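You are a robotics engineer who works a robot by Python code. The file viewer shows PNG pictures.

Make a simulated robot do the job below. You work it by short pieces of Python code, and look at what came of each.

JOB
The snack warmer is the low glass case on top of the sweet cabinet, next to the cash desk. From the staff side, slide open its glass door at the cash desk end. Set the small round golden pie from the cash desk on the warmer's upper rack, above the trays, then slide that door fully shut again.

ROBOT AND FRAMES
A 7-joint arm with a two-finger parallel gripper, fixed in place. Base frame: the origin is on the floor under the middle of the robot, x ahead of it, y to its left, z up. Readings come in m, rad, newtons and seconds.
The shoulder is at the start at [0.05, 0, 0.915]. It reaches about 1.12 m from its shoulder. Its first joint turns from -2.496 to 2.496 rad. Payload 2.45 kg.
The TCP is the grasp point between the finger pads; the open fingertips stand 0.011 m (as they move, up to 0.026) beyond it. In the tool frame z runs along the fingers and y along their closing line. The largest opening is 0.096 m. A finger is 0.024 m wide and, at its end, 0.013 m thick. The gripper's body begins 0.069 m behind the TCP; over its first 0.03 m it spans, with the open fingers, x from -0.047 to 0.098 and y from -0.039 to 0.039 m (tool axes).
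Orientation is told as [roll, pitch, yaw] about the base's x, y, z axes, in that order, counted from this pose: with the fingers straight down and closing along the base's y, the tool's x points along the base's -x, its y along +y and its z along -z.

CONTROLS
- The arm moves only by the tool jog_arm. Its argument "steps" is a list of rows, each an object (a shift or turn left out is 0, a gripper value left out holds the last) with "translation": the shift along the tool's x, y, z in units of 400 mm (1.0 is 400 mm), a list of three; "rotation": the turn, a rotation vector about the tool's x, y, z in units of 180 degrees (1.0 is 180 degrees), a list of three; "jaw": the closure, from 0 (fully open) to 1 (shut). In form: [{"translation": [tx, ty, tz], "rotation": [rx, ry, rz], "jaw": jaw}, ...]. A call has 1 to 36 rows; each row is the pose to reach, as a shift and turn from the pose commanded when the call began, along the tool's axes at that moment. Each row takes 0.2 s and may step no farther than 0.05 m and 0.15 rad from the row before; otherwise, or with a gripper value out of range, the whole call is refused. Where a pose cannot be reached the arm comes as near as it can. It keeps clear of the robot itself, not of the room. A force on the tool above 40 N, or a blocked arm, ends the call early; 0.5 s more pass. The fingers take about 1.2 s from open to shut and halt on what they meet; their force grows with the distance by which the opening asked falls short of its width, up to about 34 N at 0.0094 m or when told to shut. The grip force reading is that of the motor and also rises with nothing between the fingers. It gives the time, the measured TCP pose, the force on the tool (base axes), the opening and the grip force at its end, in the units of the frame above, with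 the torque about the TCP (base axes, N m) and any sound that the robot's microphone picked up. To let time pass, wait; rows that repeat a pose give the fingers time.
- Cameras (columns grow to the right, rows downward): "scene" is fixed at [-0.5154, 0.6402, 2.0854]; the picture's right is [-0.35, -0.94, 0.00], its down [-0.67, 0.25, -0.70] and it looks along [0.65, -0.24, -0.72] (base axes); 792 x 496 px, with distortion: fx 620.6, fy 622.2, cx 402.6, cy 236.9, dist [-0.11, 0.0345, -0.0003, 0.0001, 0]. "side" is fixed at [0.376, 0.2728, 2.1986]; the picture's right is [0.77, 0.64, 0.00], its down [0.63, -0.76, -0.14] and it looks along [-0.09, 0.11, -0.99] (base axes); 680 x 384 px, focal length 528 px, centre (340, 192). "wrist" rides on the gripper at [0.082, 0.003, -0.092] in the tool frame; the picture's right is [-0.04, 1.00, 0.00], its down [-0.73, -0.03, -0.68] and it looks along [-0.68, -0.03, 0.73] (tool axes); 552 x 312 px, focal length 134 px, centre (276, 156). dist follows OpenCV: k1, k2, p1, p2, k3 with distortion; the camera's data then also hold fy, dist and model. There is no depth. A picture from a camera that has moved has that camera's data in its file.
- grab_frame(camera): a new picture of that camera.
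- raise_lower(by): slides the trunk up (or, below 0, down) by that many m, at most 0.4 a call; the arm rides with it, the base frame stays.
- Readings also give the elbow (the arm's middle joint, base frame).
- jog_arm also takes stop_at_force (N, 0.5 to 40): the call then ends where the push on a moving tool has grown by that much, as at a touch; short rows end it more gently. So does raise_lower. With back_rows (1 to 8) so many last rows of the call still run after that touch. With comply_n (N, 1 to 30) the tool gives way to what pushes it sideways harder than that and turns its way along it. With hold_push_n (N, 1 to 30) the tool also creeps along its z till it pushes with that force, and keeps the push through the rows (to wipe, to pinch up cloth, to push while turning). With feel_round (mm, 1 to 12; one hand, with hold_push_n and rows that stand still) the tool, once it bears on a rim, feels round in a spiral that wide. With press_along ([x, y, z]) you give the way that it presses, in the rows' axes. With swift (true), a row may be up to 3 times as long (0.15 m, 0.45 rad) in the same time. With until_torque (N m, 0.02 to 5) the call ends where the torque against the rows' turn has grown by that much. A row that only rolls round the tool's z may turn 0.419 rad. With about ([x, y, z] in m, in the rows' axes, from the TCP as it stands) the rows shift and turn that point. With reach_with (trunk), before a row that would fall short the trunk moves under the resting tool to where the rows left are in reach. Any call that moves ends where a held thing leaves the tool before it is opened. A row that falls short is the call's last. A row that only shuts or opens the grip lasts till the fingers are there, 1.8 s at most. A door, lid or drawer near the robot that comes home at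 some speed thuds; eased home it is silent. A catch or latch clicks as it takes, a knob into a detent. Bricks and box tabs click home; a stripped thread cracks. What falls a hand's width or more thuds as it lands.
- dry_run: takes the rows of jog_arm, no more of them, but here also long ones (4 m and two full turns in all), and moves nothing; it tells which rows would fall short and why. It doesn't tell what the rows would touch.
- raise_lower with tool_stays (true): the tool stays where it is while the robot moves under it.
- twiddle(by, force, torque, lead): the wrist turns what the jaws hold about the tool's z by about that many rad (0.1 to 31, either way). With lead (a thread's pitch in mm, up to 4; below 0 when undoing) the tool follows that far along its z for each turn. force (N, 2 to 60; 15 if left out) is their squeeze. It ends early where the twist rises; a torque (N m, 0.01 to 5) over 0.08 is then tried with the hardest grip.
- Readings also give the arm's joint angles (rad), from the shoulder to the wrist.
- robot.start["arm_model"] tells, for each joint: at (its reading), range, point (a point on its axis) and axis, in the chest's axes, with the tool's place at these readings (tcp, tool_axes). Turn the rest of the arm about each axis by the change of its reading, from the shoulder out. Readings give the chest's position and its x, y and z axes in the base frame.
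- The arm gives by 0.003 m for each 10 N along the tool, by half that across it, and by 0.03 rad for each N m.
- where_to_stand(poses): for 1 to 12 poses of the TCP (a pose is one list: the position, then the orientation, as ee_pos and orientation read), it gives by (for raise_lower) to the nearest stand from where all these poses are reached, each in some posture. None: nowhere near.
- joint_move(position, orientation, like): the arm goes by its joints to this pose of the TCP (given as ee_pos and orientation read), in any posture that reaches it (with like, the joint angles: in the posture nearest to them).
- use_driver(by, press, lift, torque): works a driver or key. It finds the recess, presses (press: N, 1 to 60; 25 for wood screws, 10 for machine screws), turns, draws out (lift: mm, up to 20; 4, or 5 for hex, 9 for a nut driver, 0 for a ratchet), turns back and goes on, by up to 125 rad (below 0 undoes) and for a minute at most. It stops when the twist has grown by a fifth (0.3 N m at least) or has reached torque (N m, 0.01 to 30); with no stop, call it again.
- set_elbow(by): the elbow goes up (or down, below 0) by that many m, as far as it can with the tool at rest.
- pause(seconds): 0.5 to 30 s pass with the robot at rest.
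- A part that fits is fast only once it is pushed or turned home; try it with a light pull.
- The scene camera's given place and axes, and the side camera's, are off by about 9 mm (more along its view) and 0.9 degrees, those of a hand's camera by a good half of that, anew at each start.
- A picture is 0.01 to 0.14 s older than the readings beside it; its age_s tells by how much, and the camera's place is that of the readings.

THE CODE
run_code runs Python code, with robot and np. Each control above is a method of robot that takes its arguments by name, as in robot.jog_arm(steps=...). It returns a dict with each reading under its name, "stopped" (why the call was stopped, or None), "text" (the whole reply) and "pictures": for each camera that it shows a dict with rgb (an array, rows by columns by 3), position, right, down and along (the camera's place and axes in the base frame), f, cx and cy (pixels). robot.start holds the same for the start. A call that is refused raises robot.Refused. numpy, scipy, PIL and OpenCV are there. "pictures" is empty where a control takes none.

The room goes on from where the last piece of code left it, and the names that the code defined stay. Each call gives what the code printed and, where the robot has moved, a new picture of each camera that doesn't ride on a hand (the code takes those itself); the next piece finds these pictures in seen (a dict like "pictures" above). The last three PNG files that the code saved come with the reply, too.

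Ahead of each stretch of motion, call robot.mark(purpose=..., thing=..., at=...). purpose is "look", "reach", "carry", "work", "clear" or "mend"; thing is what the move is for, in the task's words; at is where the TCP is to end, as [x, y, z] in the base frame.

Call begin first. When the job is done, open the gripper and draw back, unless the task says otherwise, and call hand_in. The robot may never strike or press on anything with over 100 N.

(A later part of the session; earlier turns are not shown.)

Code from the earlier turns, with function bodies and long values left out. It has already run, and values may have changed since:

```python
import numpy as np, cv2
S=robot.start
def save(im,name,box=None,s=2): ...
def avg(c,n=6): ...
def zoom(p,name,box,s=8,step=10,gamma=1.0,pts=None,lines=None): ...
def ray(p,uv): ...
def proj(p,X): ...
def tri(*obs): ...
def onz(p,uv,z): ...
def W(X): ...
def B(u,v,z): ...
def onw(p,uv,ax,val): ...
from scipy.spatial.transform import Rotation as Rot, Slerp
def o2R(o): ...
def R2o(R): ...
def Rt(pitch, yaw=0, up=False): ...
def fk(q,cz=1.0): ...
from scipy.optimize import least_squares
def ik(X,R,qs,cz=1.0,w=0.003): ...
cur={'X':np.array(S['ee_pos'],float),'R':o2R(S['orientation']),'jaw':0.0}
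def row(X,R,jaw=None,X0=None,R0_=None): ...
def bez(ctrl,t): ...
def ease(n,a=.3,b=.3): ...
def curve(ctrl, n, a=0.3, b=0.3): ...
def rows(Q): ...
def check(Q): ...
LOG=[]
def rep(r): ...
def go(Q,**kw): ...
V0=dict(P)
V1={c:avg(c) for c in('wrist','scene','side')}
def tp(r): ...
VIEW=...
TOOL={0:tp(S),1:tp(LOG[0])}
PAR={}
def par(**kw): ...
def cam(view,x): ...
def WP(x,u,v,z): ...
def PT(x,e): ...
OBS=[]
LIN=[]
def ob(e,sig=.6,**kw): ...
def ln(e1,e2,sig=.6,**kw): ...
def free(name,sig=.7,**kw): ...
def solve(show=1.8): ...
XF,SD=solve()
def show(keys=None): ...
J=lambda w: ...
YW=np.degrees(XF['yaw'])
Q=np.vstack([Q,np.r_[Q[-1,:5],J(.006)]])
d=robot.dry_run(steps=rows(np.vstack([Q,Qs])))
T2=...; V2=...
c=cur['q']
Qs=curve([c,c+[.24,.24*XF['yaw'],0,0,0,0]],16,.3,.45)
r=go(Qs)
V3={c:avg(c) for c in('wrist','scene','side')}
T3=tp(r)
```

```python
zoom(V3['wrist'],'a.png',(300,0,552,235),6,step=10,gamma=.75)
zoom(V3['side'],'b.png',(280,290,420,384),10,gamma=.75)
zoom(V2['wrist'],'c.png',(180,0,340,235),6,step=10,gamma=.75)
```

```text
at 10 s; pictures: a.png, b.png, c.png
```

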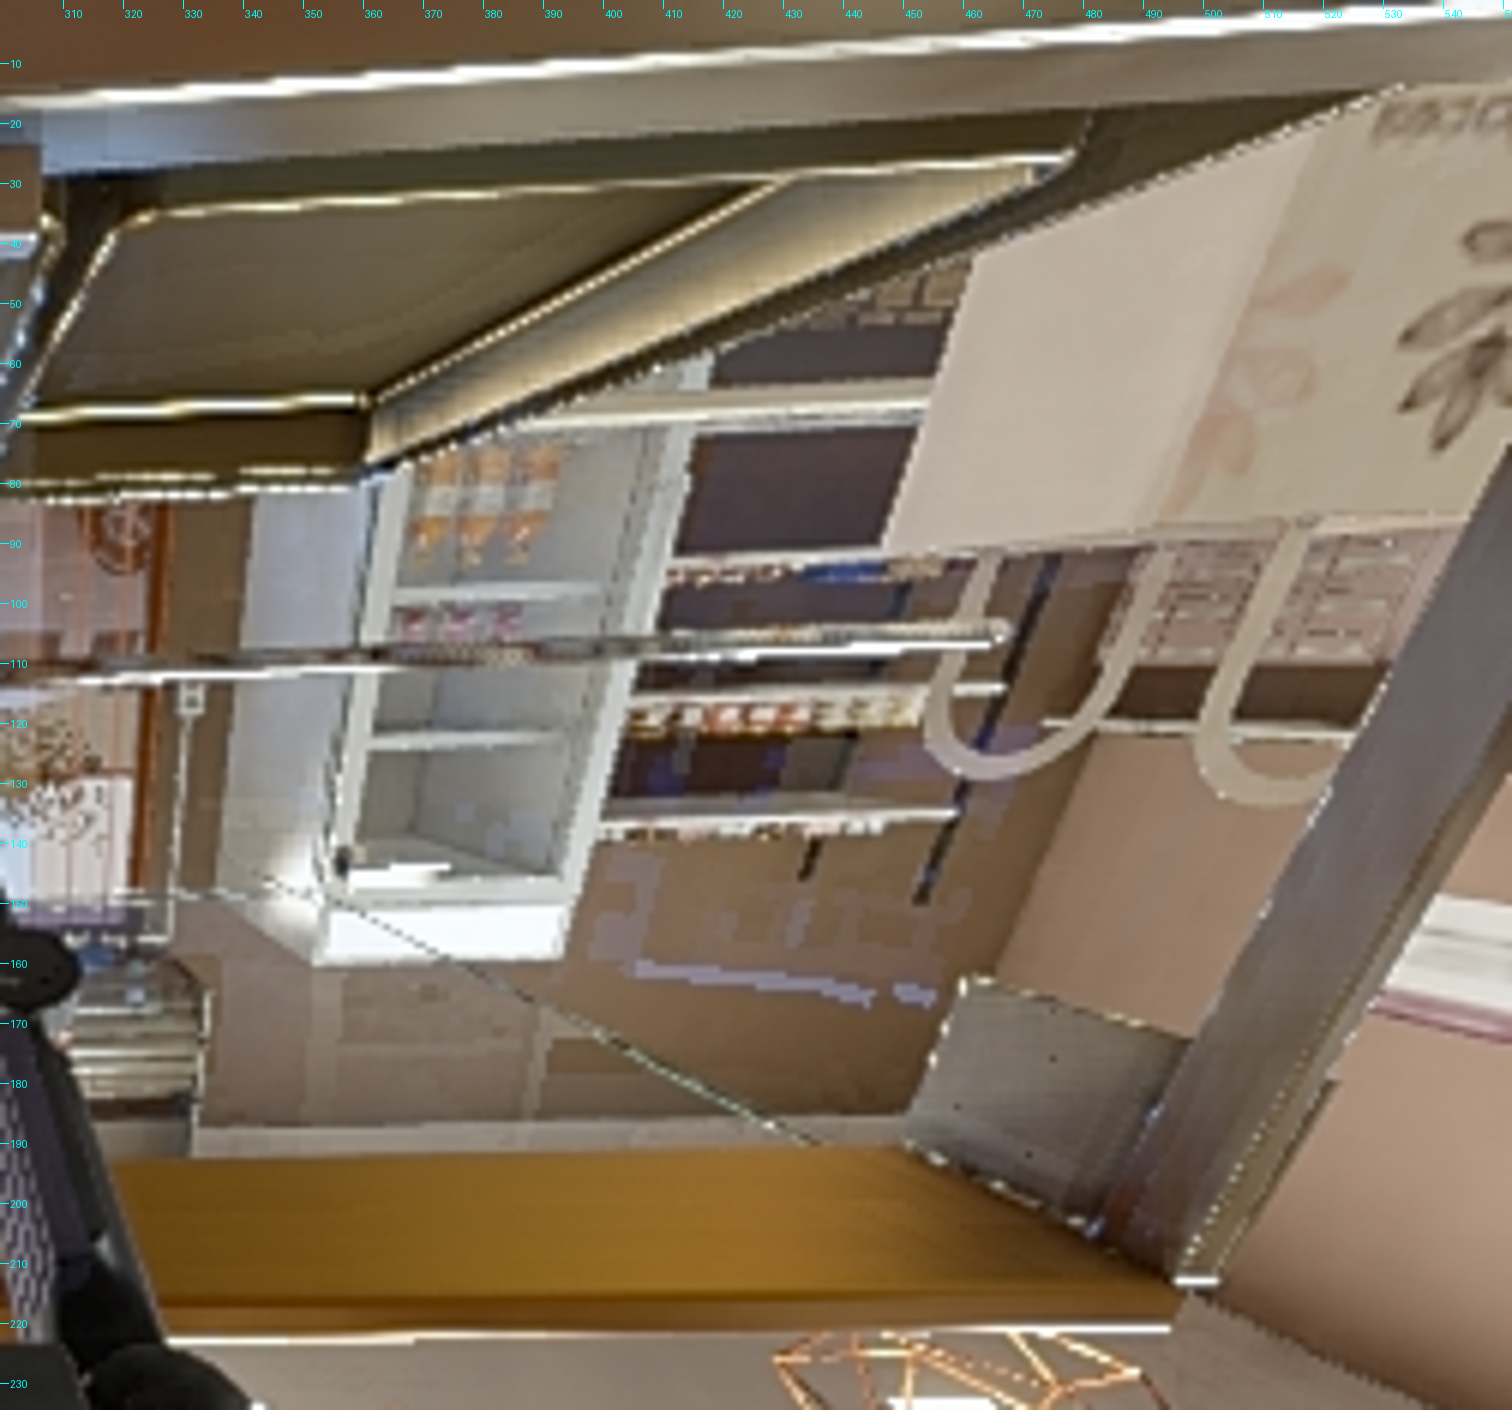

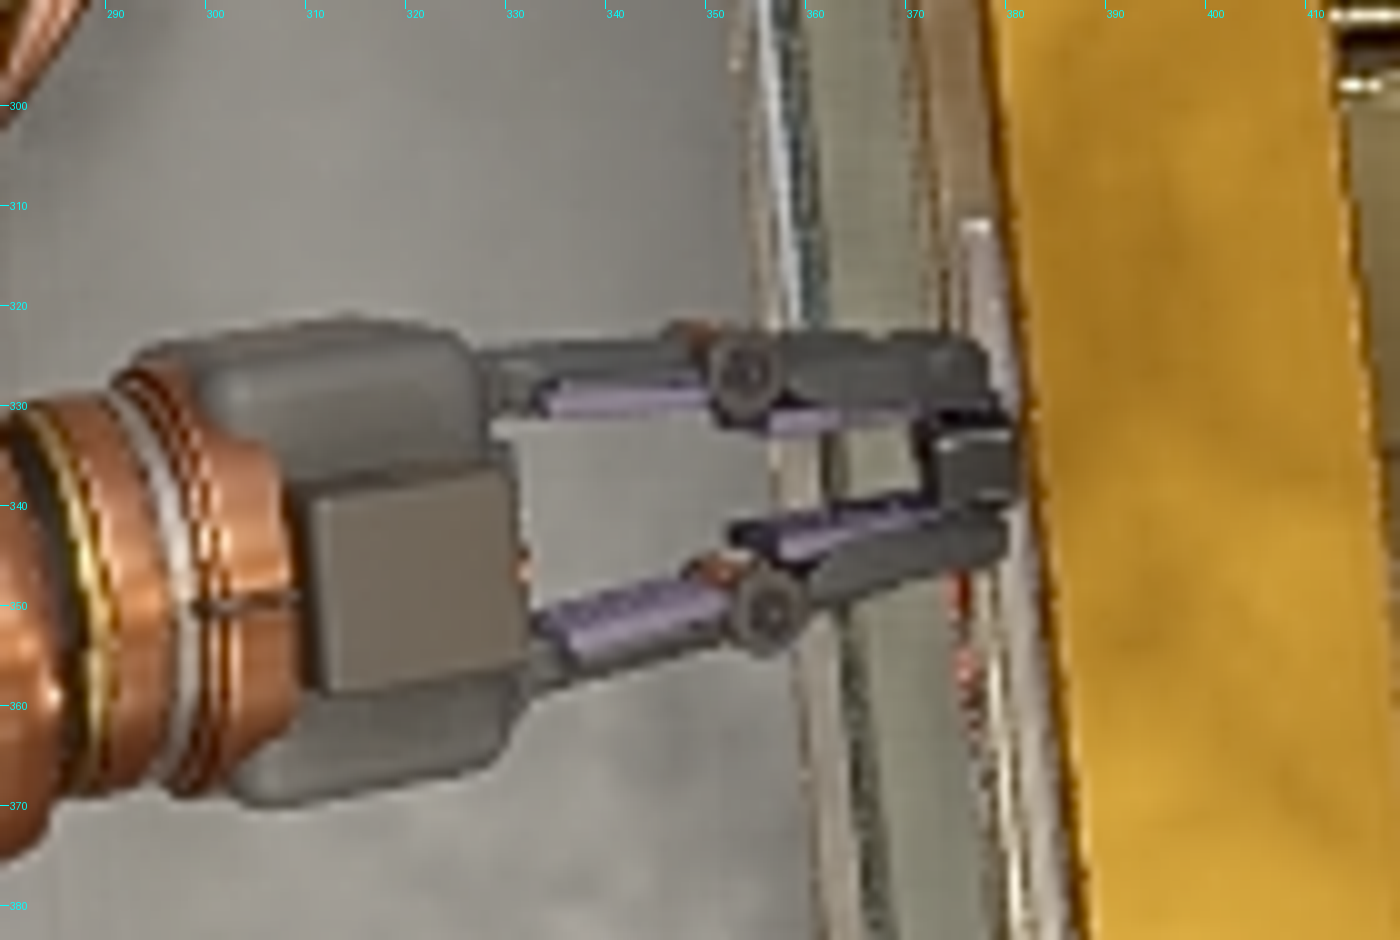

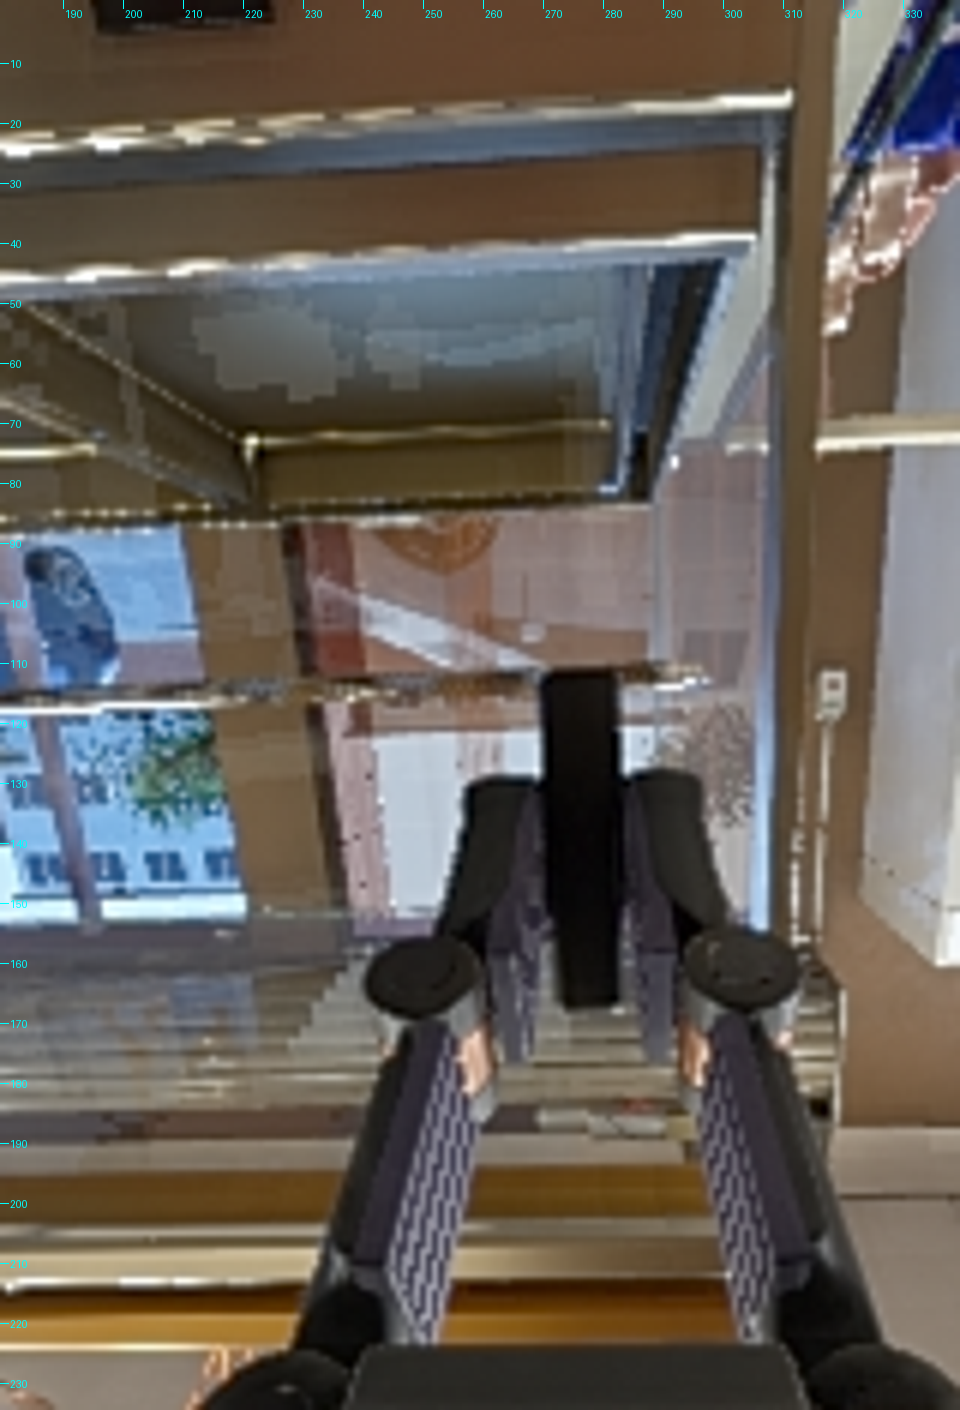

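```python
VIEW['w2']=('wrist',V2['wrist'],T2); VIEW['w3']=('wrist',V3['wrist'],T3); TOOL[2]=T2; TOOL[3]=T3
par(ky2=.02,kz2=-.018,zu=1.348,tcu=.04,tcv=.32,tcz=1.12,tdu=.21,rwr=(.0025,.001))
for k,w in((2,'w2'),(3,'w3')):
    ob((k,'kx','ky2','kz2'),**{w:(303.3,160.5)}); ob((k,'kx','-ky2','kz2'),**{w:(249.7,162)})
ob((2,'-kx','ky2','kz2'),sd=(340.6,188.8),sc=(386,225)); ob((2,'-kx','-ky2','kz2'),sd=(342.7,210.7),sc=(395.5,211))
ob((3,'-kx','ky2','kz2'),sd=(354,326.7)); ob((3,'-kx','-ky2','kz2'),sd=(356.5,350.5))
ob((2,'bx','by','bz0'),1,sd=(317,189.5),sc=(408,208)); ob((2,'bx','by','bz1'),1,sd=(297.5,190),sc=(424,207)); ob((2,'bx','-by','bz1'),1,sd=(299,208.5),sc=(430,195.5))
ob((3,'bx','by','bz0'),1,sd=(330,335.7),sc=(456,136.5)); ob((3,'bx','by','bz1'),1,sd=(310,338.3),sc=(469.5,135)); ob((3,'bx','-by','bz1'),1,sd=(312,358.5))
ob(('w',0,0,'zt'),w3=(495,220.8))
ln(('w',0,0,'zt'),('w',.6,0,'zt'),w3=[(330,222.8),(420,221.7)],w2=[(185,224),(5,225.3)])
ln(('w',0,0,'zb'),('w',.6,0,'zb'),w3=[(305,16.5),(400,10.5),(500,4),(10,36)],w2=[(305,16.3),(185,24),(10,36)])
ln(('w',0,0,'zu'),('w',.6,0,'zu'),w3=[(330,217.3),(400,215.7),(480,213.7)]); ln(('w',0,'gw','zu'),('w',.6,'gw','zu'),w3=[(330,193),(400,191.3),(445,190.3)])
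ob(('w',0,'Dp','zt'),1.2,w3=(352.5,148.5))
ob(('w','tcu','tcv','tcz'),w3=(360.5,66.3),w2=(281,70),w1=(280.5,86),sd=(514.5,188),sc=(249,224.3))
ob(('w','tdu','tcv','tcz'),w3=(290,70.5),w2=(221.3,73),w1=(229.3,89),sd=(527,275.3),sc=(288,181))
ob(('w','hu1','hv','hz0'),w2=(269.7,111.7)); ob(('w','hu0','hv','hz0'),w2=(282,111.3)); ob(('w','hu0','hv','hz1'),w2=(282.7,167)); ob(('w','hu1','hv','hz1'),w2=(272.3,167.5))
ln(('w',0,'kv0','rk'),('w',.6,'kv0','rk'),w3=[(455,105.3),(400,107.7),(320,111.3)],w2=[(295,112),(200,116.3)])
XF,SD=solve(2); show()
print('pole',W(tri((cam('sc',XF),(533,440)),(cam('sd',XF),(190,185)))[0]),W(tri((cam('sc',XF),(590,265)),(cam('sd',XF),(112,140)))[0]),'head',W(tri((cam('sc',XF),(598,178)),(cam('sd',XF),(52,112)))[0]))
def wts(L): return robot.where_to_stand(poses=[list(B(*q[:3]))+list(R2o(Rt(q[3],q[4]))) for q in L])['text']
for y in (0,12):
    print(y,wts([[-.253,.055,.92,25,y]]),wts([[-.253,0,.96,25,y]]),wts([[-.2,-.05,1.05,25,y]]),wts([[-.1,-.07,1.15,25,y]]),wts([[0,-.07,1.24,25,y]]),wts([[.15,-.06,1.26,25,0]]))
```

```text
res (0, 'kx', '-ky0', 'kz0') w0 [185.5 179. ] [-1.552 -0.334]
res (1, 'tx', 'ty1+.005', 'tz1') sc [394.5 243.5] [ 1.66  -2.289]
res ('w', 'hu0', 'hv', 'hz1') sd [358.5 194. ] [0.065 1.217]
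res (2, 'kx', 'ky2', 'kz2') w2 [303.3 160.5] [2.946 0.555]
res (2, 'kx', '-ky2', 'kz2') w2 [249.7 162. ] [2.174 0.646]
res ('w', 'tcu', 'tcv', 'tcz') sc [249.  224.3] [-2.64   3.116]
res ('w', 'tdu', 'tcv', 'tcz') w3 [290.   70.5] [ 8.967 -1.044]
lres ('w', 0, 0, 'zb') sc [428.3 173.3] -1.26
lres ('w', 0, 0, 'zt') w2 [  5.  225.3] 1.36
lres ('w', 0, 0, 'zu') w3 [330.  217.3] -1.31
cost 120.1059571396945 426
scene_t0 -0.0057±0.0034; scene_r0 0.0052±0.0026; scene_t1 -0.0080±0.0033; scene_r1 0.0052±0.0027; scene_t2 -0.0072±0.0042; scene_r2 -0.0034±0.0024; side_t0 -0.0023±0.0034; side_r0 -0.0066±0.0038; side_t1 -0.0057±0.0035; side_r1 0.0010±0.0037; side_t2 0.0024±0.0024; side_r2 0.0058±0.0020; wrist_t0 0.0007±0.0002; wrist_r0 -0.0039±0.0026; wrist_t1 -0.0004±0.0006; wrist_r1 -0.0111±0.0014; wrist_t2 -0.0008±0.0004; wrist_r2 -0.0020±0.0009; ou 0.0021±0.0006; ov -0.0011±0.0007; yaw -0.0043±0.0019; zt 1.3595±0.0007; zb 1.1391±0.0006; z0 1.0896±0.0009; L 0.6580±0.0040; Dp 0.3549±0.0018; gw 0.0524±0.0008; du0 0.3009±0.0008; du1 0.3579±0.0007; dz0 1.1003±0.0006; dz1 1.1274±0.0006; dv -0.0013±0.0007; hu0 0.0331±0.0007; hu1 0.0445±0.0007; hv -0.0113±0.0007; hvb 0.0030±0.0011; hz0 1.2142±0.0005; hz1 1.2713±0.0006; swu 0.0896±0.0013; swv -0.0050±0.0018; swz 1.1227±0.0016; ru 0.3377±0.0009; rv 0.0058±0.0011; rz 1.1523±0.0009; rk 1.2161±0.0006; ku0 0.0133±0.0012; ku1 0.0799±0.0009; kdu 0.0703±0.0003; kv0 0.0600±0.0009; kv1 0.1534±0.0009; kv2 0.2491±0.0011; kx 0.0114±0.0008; ky1 0.0295±0.0004; kz1 -0.0197±0.0010; ky0 0.0623±0.0009; kz0 -0.0351±0.0009; tz1 0.0261±0.0009; tx 0.0114±0.0003; ty1 0.0173±0.0004; ty0 0.0486±0.0005; tz0 0.0107±0.0008; bx -0.0449±0.0010; by 0.0153±0.0005; bz0 -0.0792±0.0011; bz1 -0.1135±0.0010; pie_u -0.2532±0.0019; pie_v 0.0541±0.0022; pie_z 0.9196±0.0044; cab_u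 -0.0499±0.0015; cab_v -0.0247±0.0016; cab_z 1.0662±0.0031; desk_u -0.0587±0.0020; desk_v -0.0258±0.0020; desk_z 0.8952±0.0044; pinkA_u -0.1784±0.0019; pinkA_v 0.0103±0.0020; pinkA_z 0.9413±0.0041; pinkB_u -0.0953±0.0018; pinkB_v 0.0063±0.0020; pinkB_z 0.9399±0.0040; pinkC_u -0.1755±0.0018; pinkC_v 0.0936±0.0022; pinkC_z 0.9427±0.0041; tealA_u -0.1828±0.0019; tealA_v 0.1813±0.0024; tealA_z 0.9400±0.0041; knob_u 0.5708±0.0053; knob_v -0.0153±0.0056; knob_z 1.1131±0.0044; cabh_u 0.7069±0.0114; cabh_v -0.0093±0.0058; cabh_z 0.5808±0.0151; pu1_u 0.6543±0.0104; pu1_v 0.1314±0.0070; pu1_z 0.4316±0.0154; pu2_u 0.5949±0.0085; pu2_v 0.1299±0.0064; pu2_z 0.4319±0.0137; ky2 0.0202±0.0003; kz2 -0.0196±0.0009; zu 1.3487±0.0008; tcu 0.0291±0.0013; tcv 0.3253±0.0017; tcz 1.0970±0.0014; tdu 0.2119±0.0014; rwr 0.0025±0.0010
pole [-0.08  -0.421  0.877] [-0.067 -0.404  1.407] head [-0.066 -0.392  1.573]
0 by: 0.0 by: None by: 0.0 by: None by: 0.0 by: 0.0
12 by: 0.0 by: 0.0 by: 0.0 by: None by: 0.0 by: 0.0
at 10 s; pictures: scene, side
```

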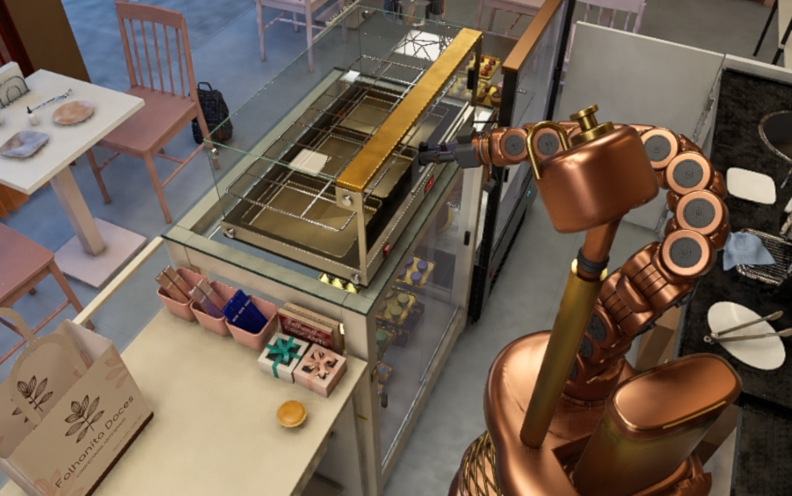

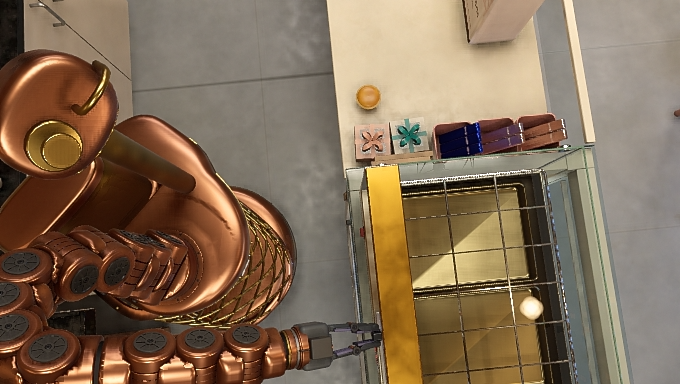

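```python
# hand pose at picture time, from the hand camera's data
p0=V0['wrist'];X0,R0t=tp(S); Mc=R0t.T@np.stack([p0['right'],p0['down'],p0['along']],1); tc=R0t.T@(p0['position']-X0)
def tool_of(p):
    R=np.stack([p['right'],p['down'],p['along']],1)@Mc.T; R=Rot.from_matrix(R).as_matrix(); return p['position']-R@tc,R
for k,v in((1,V1),(2,V2),(3,V3)):
    T=tool_of(v['wrist']); print(k,W(T[0]).round(4).tolist(),W(TOOL[k][0]).round(4).tolist(),Rot.from_matrix(T[1].T@TOOL[k][1]).as_rotvec()); TOOL[k]=T
OBS[:]=[o for o in OBS if 'tcv' not in o[0]]
XF,SD=solve(2); show('ou ov yaw zu rk ku1 kdu kv0 kv1 pie_u pie_v pie_z desk_z desk_v pinkA_u hu0 hu1 hv')
c=cur['q'].copy(); c[5]=J(.03)
def ikpath(Q,q,cz=1.0):
    out=[]
    for p in Q:
        q,e=ik(B(*p[:3]),Rt(p[3],p[4]),q,cz); out.append(np.r_[q,e])
    return np.array(out)
Qa=curve([c,[.28,-.11,1.29,30,0,J(.03)],[.05,-.10,1.31,35,10,J(.04)],[-.10,-.10,1.28,35,20,J(.06)],[-.25,0.0,1.16,28,20,J(.078)],[-.245,.03,.99,25,15,J(.078)]],18)
Qb=np.array([[-.253,.054,.92,25,15,J(.078)]])
Qc=curve([Qb[-1],[-.25,.05,1.10,25,18,.4],[-.15,-.06,1.30,25,25,.4],[-.05,-.13,1.29,25,15,.4],[.15,-.12,1.26,25,0,.4],[.152,-.02,1.255,25,0,.4]],16)
print(Qa[:,:5]);print(Qc[:,:5])
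print(robot.dry_run(steps=rows(np.vstack([Qa,Qb,Qc])))['text'])
print(ikpath(np.vstack([Qa,Qb,Qc]),np.array(LOG[-1]['joint angles'])))
```

```text
1 [0.0377, -0.0817, 1.2602] [0.0368, -0.0821, 1.2604] [ 0.001 -0.001 -0.002]
2 [0.042, -0.0288, 1.2513] [0.0393, -0.0299, 1.2521] [ 0.004 -0.004 -0.003]
3 [0.2802, -0.031, 1.2512] [0.2794, -0.0302, 1.2517] [0.003 0.    0.001]
res (1, 'tx', 'ty1+.005', 'tz1') sc [394.5 243.5] [ 1.609 -2.145]
res (2, '-kx', 'ky2', 'kz2') sc [386. 225.] [ 0.725 -1.347]
lres ('w', 0, 0, 'zb') sc [428.3 173.3] -1.25
lres ('w', 0, 0, 'zt') w2 [  5.  225.3] 1.53
lres ('w', 0, 0, 'zu') w3 [330.  217.3] -1.25
cost 69.80252589334843 406
ou 0.0037±0.0006; ov -0.0013±0.0007; yaw -0.0062±0.0019; zu 1.3482±0.0008; rk 1.2160±0.0006; ku1 0.0796±0.0010; kdu 0.0700±0.0003; kv0 0.0598±0.0009; kv1 0.1529±0.0009; pie_u -0.2518±0.0020; pie_v 0.0537±0.0023; pie_z 0.9231±0.0045; desk_z 0.8983±0.0045; desk_v -0.0261±0.0021; pinkA_u -0.1773±0.0019; hu0 0.0324±0.0007; hu1 0.0438±0.0007; hv -0.0113±0.0007
[[ 0.279 -0.036  1.256 24.511 -0.216]
 [ 0.27  -0.053  1.265 25.99   0.247]
 [ 0.243 -0.07   1.274 27.865  1.53 ]
 [ 0.202 -0.082  1.281 29.558  3.472]
 [ 0.154 -0.088  1.284 30.889  5.767]
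 [ 0.103 -0.089  1.283 31.805  8.131]
 [ 0.052 -0.087  1.276 32.326 10.403]
 [ 0.002 -0.081  1.266 32.483 12.504]
 [-0.047 -0.073  1.25  32.291 14.354]
 [-0.092 -0.061  1.229 31.767 15.869]
 [-0.134 -0.047  1.202 30.945 16.969]
 [-0.172 -0.031  1.17  29.876 17.592]
 [-0.203 -0.014  1.132 28.64  17.698]
 [-0.225  0.002  1.091 27.384 17.307]
 [-0.239  0.015  1.051 26.312 16.581]
 [-0.244  0.024  1.018 25.555 15.794]
 [-0.245  0.029  0.997 25.132 15.211]
 [-0.245  0.03   0.99  25.    15.   ]]
[[-0.253  0.054  0.929 25.    15.154]
 [-0.251  0.052  0.955 25.    15.626]
 [-0.246  0.046  0.994 25.    16.395]
 [-0.235  0.035  1.042 25.    17.322]
 [-0.218  0.019  1.091 25.    18.156]
 [-0.196 -0.     1.138 25.    18.649]
 [-0.167 -0.022  1.18  25.    18.608]
 [-0.132 -0.045  1.215 25.    17.831]
 [-0.089 -0.066  1.243 25.    16.147]
 [-0.04  -0.083  1.26  25.    13.53 ]
 [ 0.012 -0.092  1.268 25.    10.162]
 [ 0.065 -0.091  1.268 25.     6.405]
 [ 0.112 -0.077  1.263 25.     2.976]
 [ 0.141 -0.052  1.258 25.     0.752]
 [ 0.151 -0.029  1.256 25.     0.049]
 [ 0.152 -0.02   1.255 25.     0.   ]]
every row is in reach
[[-0.375 -0.04   0.347  0.492 -0.176  0.093 -0.575  0.   ]
 [-0.359 -0.058  0.329  0.498 -0.154  0.112 -0.557  0.   ]
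 [-0.378 -0.081  0.289  0.507 -0.105  0.129 -0.521  0.   ]
 [-0.445 -0.102  0.233  0.517 -0.033  0.137 -0.476  0.   ]
 [-0.553 -0.115  0.164  0.525  0.059  0.137 -0.431  0.   ]
 [-0.687 -0.119  0.09   0.53   0.162  0.131 -0.388  0.   ]
 [-0.826 -0.112  0.018  0.532  0.266  0.121 -0.349  0.   ]
 [-0.958 -0.095 -0.046  0.53   0.365  0.106 -0.313  0.   ]
 [-1.071 -0.068 -0.099  0.525  0.452  0.086 -0.279  0.   ]
 [-1.16  -0.034 -0.14   0.517  0.528  0.061 -0.249  0.   ]
 [-1.226  0.006 -0.171  0.506  0.591  0.033 -0.22   0.   ]
 [-1.267  0.05  -0.199  0.492  0.646  0.003 -0.192  0.   ]
 [-1.284  0.096 -0.227  0.475  0.704 -0.027 -0.169  0.   ]
 [-1.28   0.14  -0.255  0.457  0.769 -0.055 -0.162  0.   ]
 [-1.263  0.18  -0.277  0.441  0.828 -0.082 -0.169  0.   ]
 [-1.245  0.212 -0.291  0.428  0.868 -0.104 -0.177  0.   ]
 [-1.231  0.231 -0.299  0.421  0.889 -0.118 -0.18   0.   ]
 [-1.226  0.238 -0.301  0.418  0.895 -0.123 -0.181  0.   ]
 [-1.161  0.309 -0.297  0.372  0.93  -0.148 -0.279  0.   ]
 [-1.166  0.3   -0.296  0.376  0.924 -0.143 -0.272  0.   ]
 [-1.181  0.277 -0.293  0.387  0.9   -0.131 -0.246  0.   ]
 [-1.204  0.241 -0.284  0.405  0.846 -0.112 -0.2    0.   ]
 [-1.236  0.197 -0.263  0.428  0.757 -0.093 -0.145  0.   ]
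 [-1.267  0.152 -0.231  0.451  0.655 -0.075 -0.107  0.   ]
 [-1.285  0.105 -0.197  0.474  0.571 -0.058 -0.099  0.   ]
 [-1.284  0.057 -0.168  0.495  0.508 -0.039 -0.108  0.   ]
 [-1.26   0.008 -0.145  0.515  0.457 -0.018 -0.124  0.   ]
 [-1.211 -0.037 -0.121  0.533  0.402  0.001 -0.137  0.   ]
 [-1.13  -0.075 -0.089  0.549  0.33   0.016 -0.145  0.   ]
 [-1.015 -0.1   -0.044  0.561  0.234  0.022 -0.148  0.   ]
 [-0.877 -0.106  0.01   0.566  0.122  0.021 -0.146  0.   ]
 [-0.757 -0.093  0.057  0.561  0.025  0.015 -0.146  0.   ]
 [-0.694 -0.069  0.082  0.546 -0.027  0.013 -0.149  0.   ]
 [-0.685 -0.05   0.087  0.53  -0.038  0.015 -0.15   0.   ]
 [-0.688 -0.043  0.086  0.523 -0.037  0.017 -0.15   0.   ]]
at 10 s; pictures: scene, side
```

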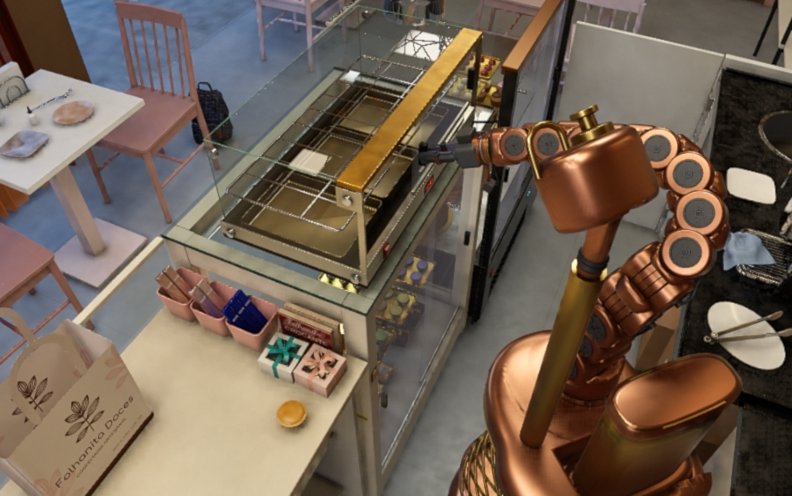

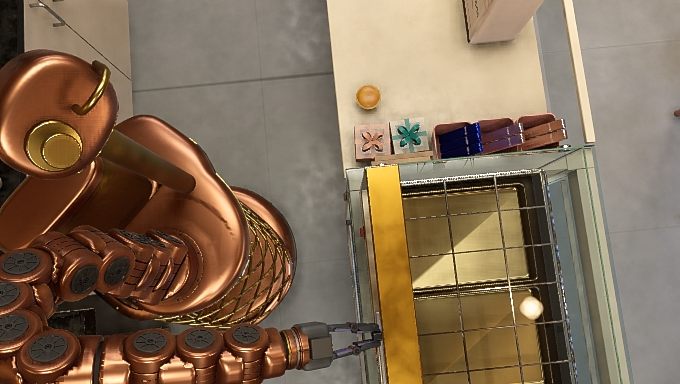

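```python
c=cur['q'].copy(); c[1]-=.0012; c[2]-=.0015; cur['X']=B(*c[:3]); c[5]=J(.03)
Qa=curve([c,[.28,-.12,1.29,30,0,J(.03)],[.05,-.10,1.31,35,10,J(.04)],[-.10,-.10,1.28,35,20,J(.06)],[-.25,-0.01,1.16,28,20,J(.08)],[-.246,.022,.978,25,15,J(.078)]],22,.25,.3)
Qa=np.vstack([c,Qa]); check(Qa); print(Qa[:5])
d=robot.dry_run(steps=rows(Qa)); print(d['text'])
if 'every row' in d['text']:
    robot.mark(purpose='reach',thing="small round golden pie on the cash desk",at=B(*Qa[-1,:3]).tolist())
    r=go(Qa); V4={c:avg(c) for c in('wrist','scene','side')}; T4=tool_of(V4['wrist']); print(W(T4[0]).round(4).tolist())
    zoom(V4['wrist'],'a.png',(0,0,552,312),2.8,step=20,gamma=.9)
    zoom(V4['side'],'b.png',(280,60,420,160),10,gamma=.9)
    zoom(V4['scene'],'c.png',(255,330,415,450),9,gamma=.9)
```

```text
max step 0.0420653296094844 0.03945412738416821
[[ 0.28  -0.031  1.251 24.    -0.267  0.688]
 [ 0.28  -0.036  1.254 24.373 -0.236  0.687]
 [ 0.274 -0.051  1.261 25.494  0.039  0.685]
 [ 0.256 -0.068  1.27  27.109  0.914  0.675]
 [ 0.225 -0.081  1.278 28.705  2.386  0.657]]
every row is in reach
t 19.2 stopped None | W [-0.2465, 0.019, 0.9795] pitch 25.4 yaw 14.8 roll 0.0 F [-0.349  1.203 -0.1  ] M [0.01, 0.0, 0.0] w 0.0785 gf 0.1
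 q [-1.703, 0.159, 0.237, 0.586, -2.527, 0.367, 2.592] elbow [-0.079 -0.226  1.288] chest [-0.0001, -0.0001, 0.9999] []
[-0.2449, 0.0193, 0.9783]
at 19 s; pictures: scene, side, a.png, b.png, c.png
```

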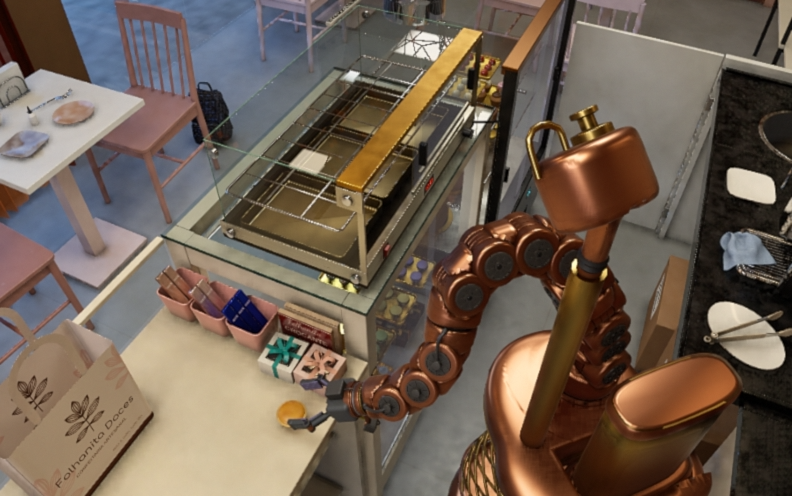

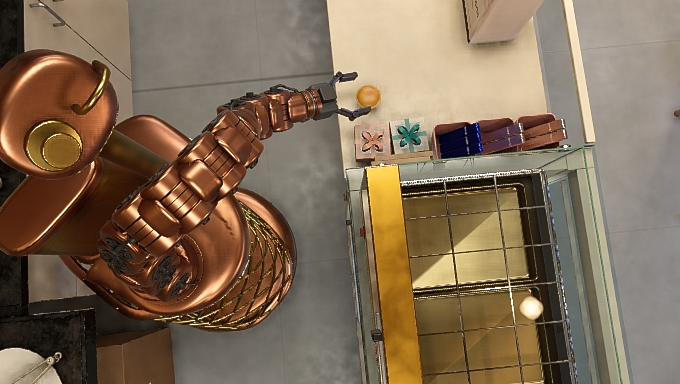

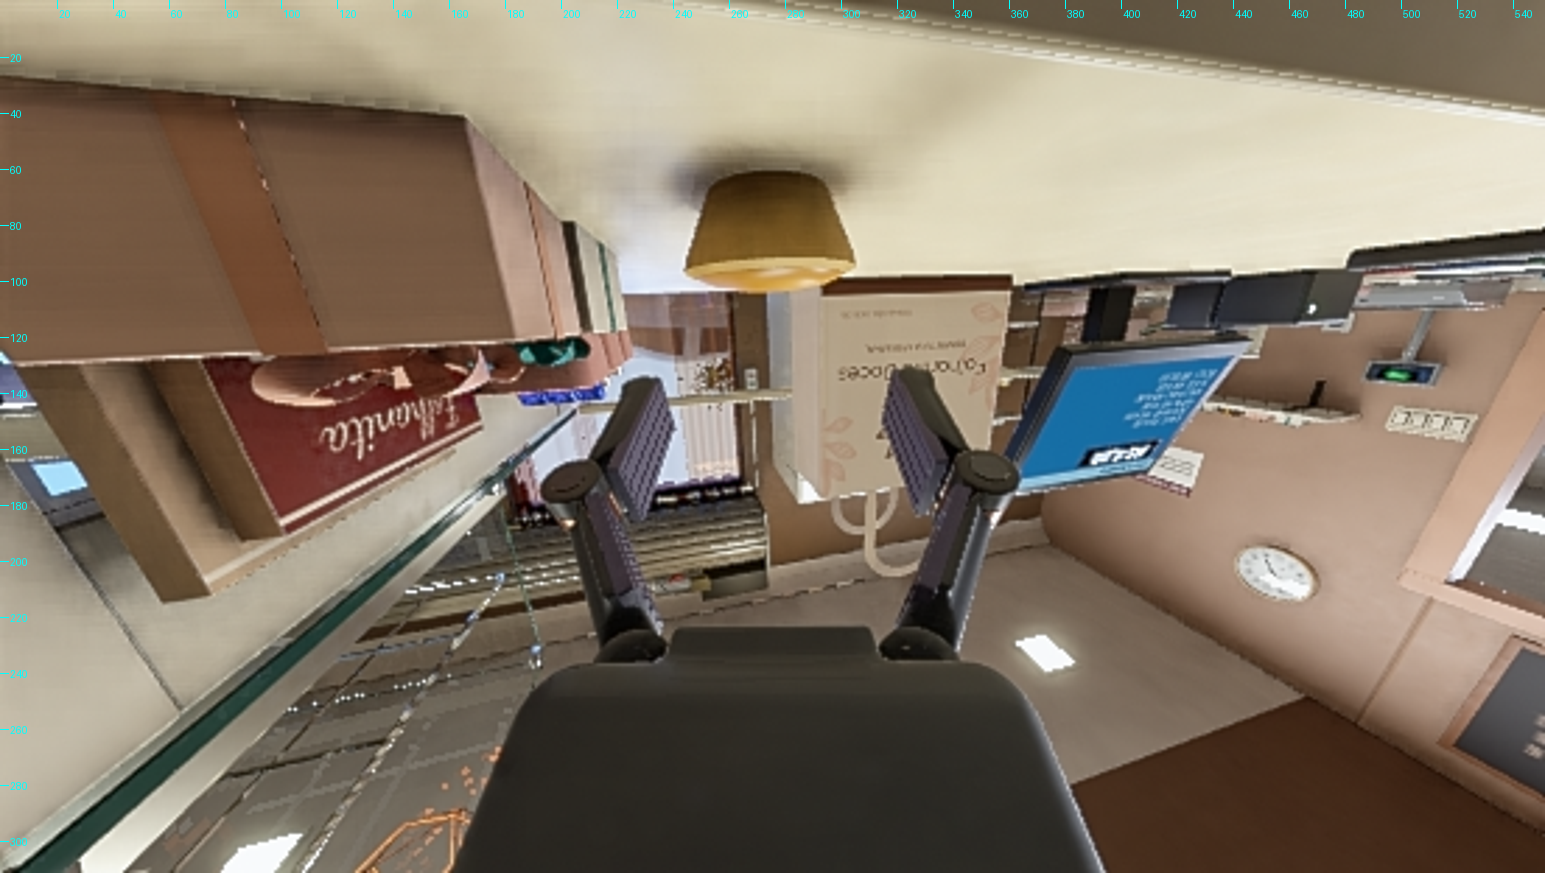

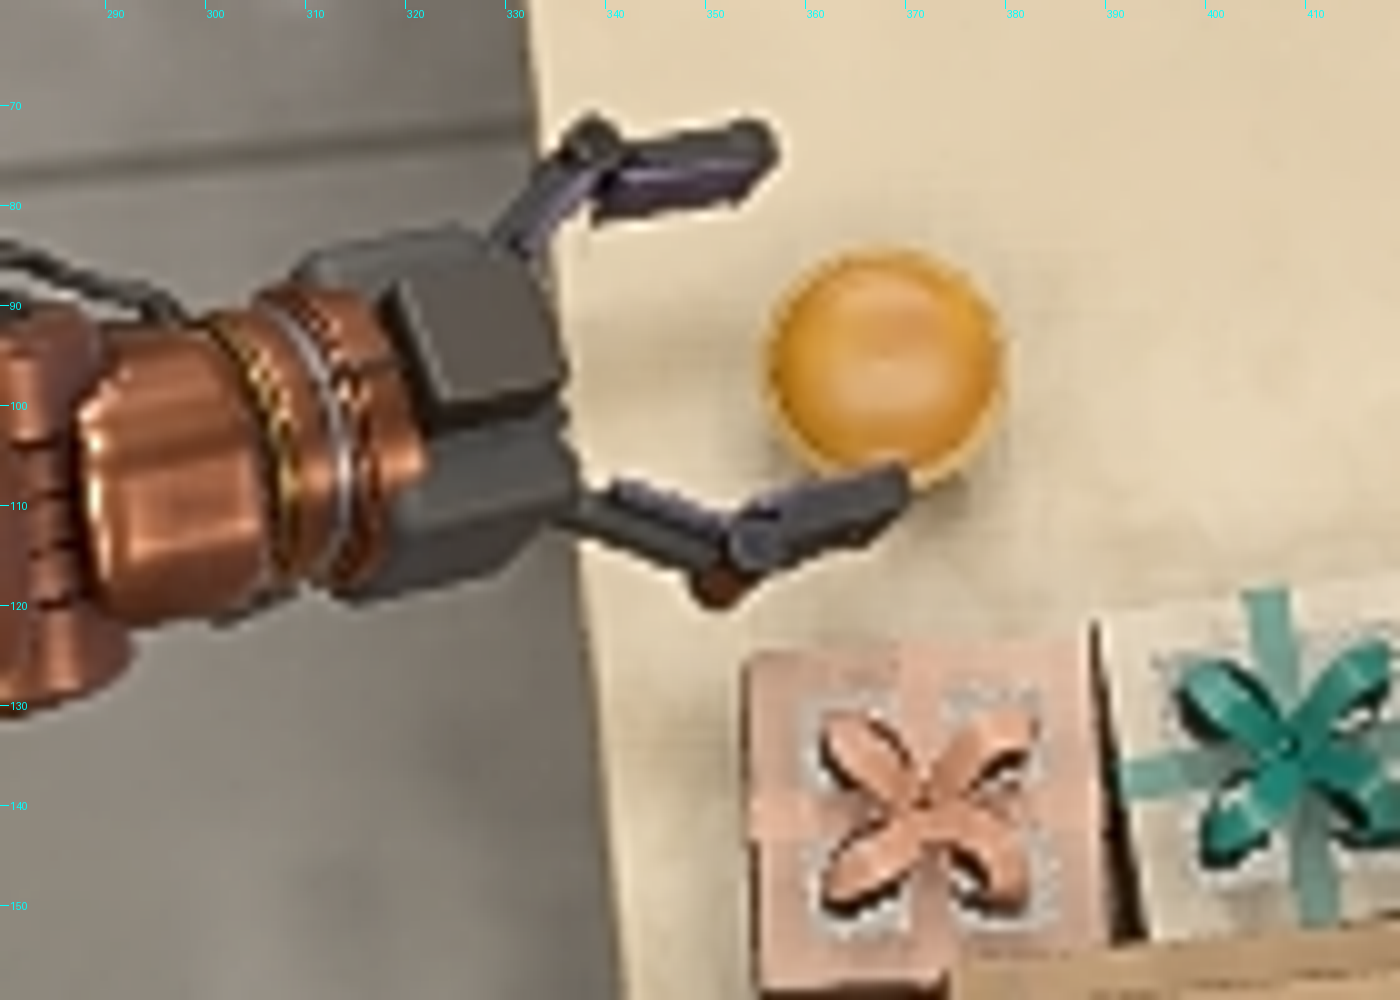

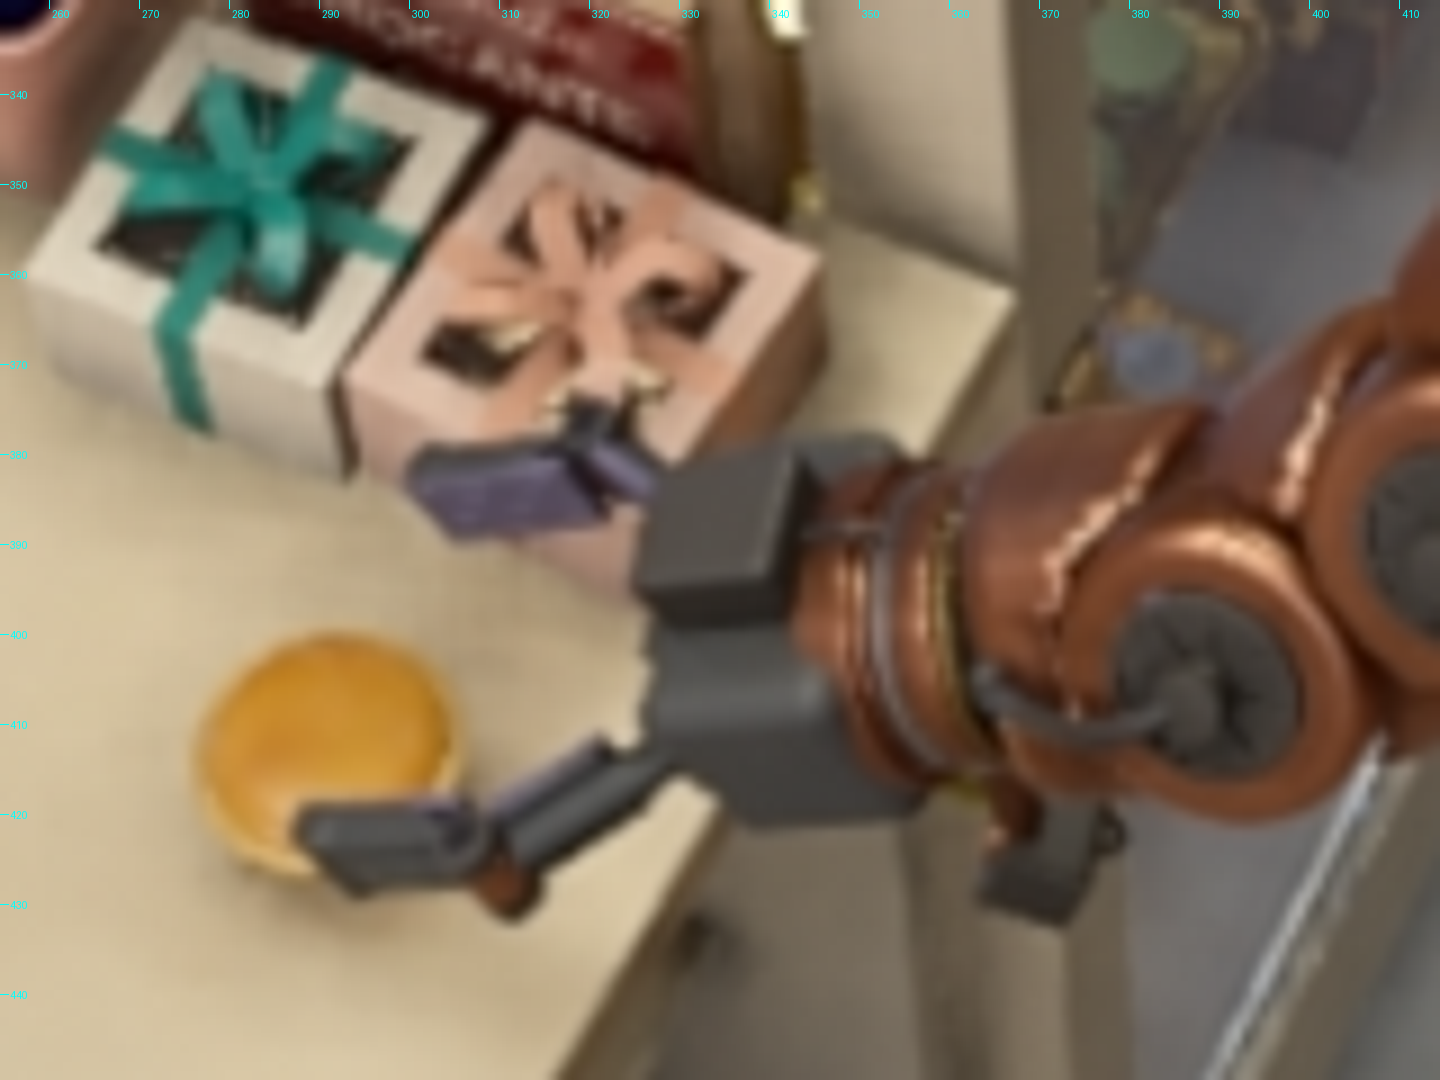

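```python
zoom(V4['wrist'],'a.png',(150,0,380,200),6.5,step=10,gamma=.9)
zoom(V4['wrist'],'b.png',(235,50,315,112),16,step=5,gamma=.9)
```

```text
at 19 s; pictures: a.png, b.png
```

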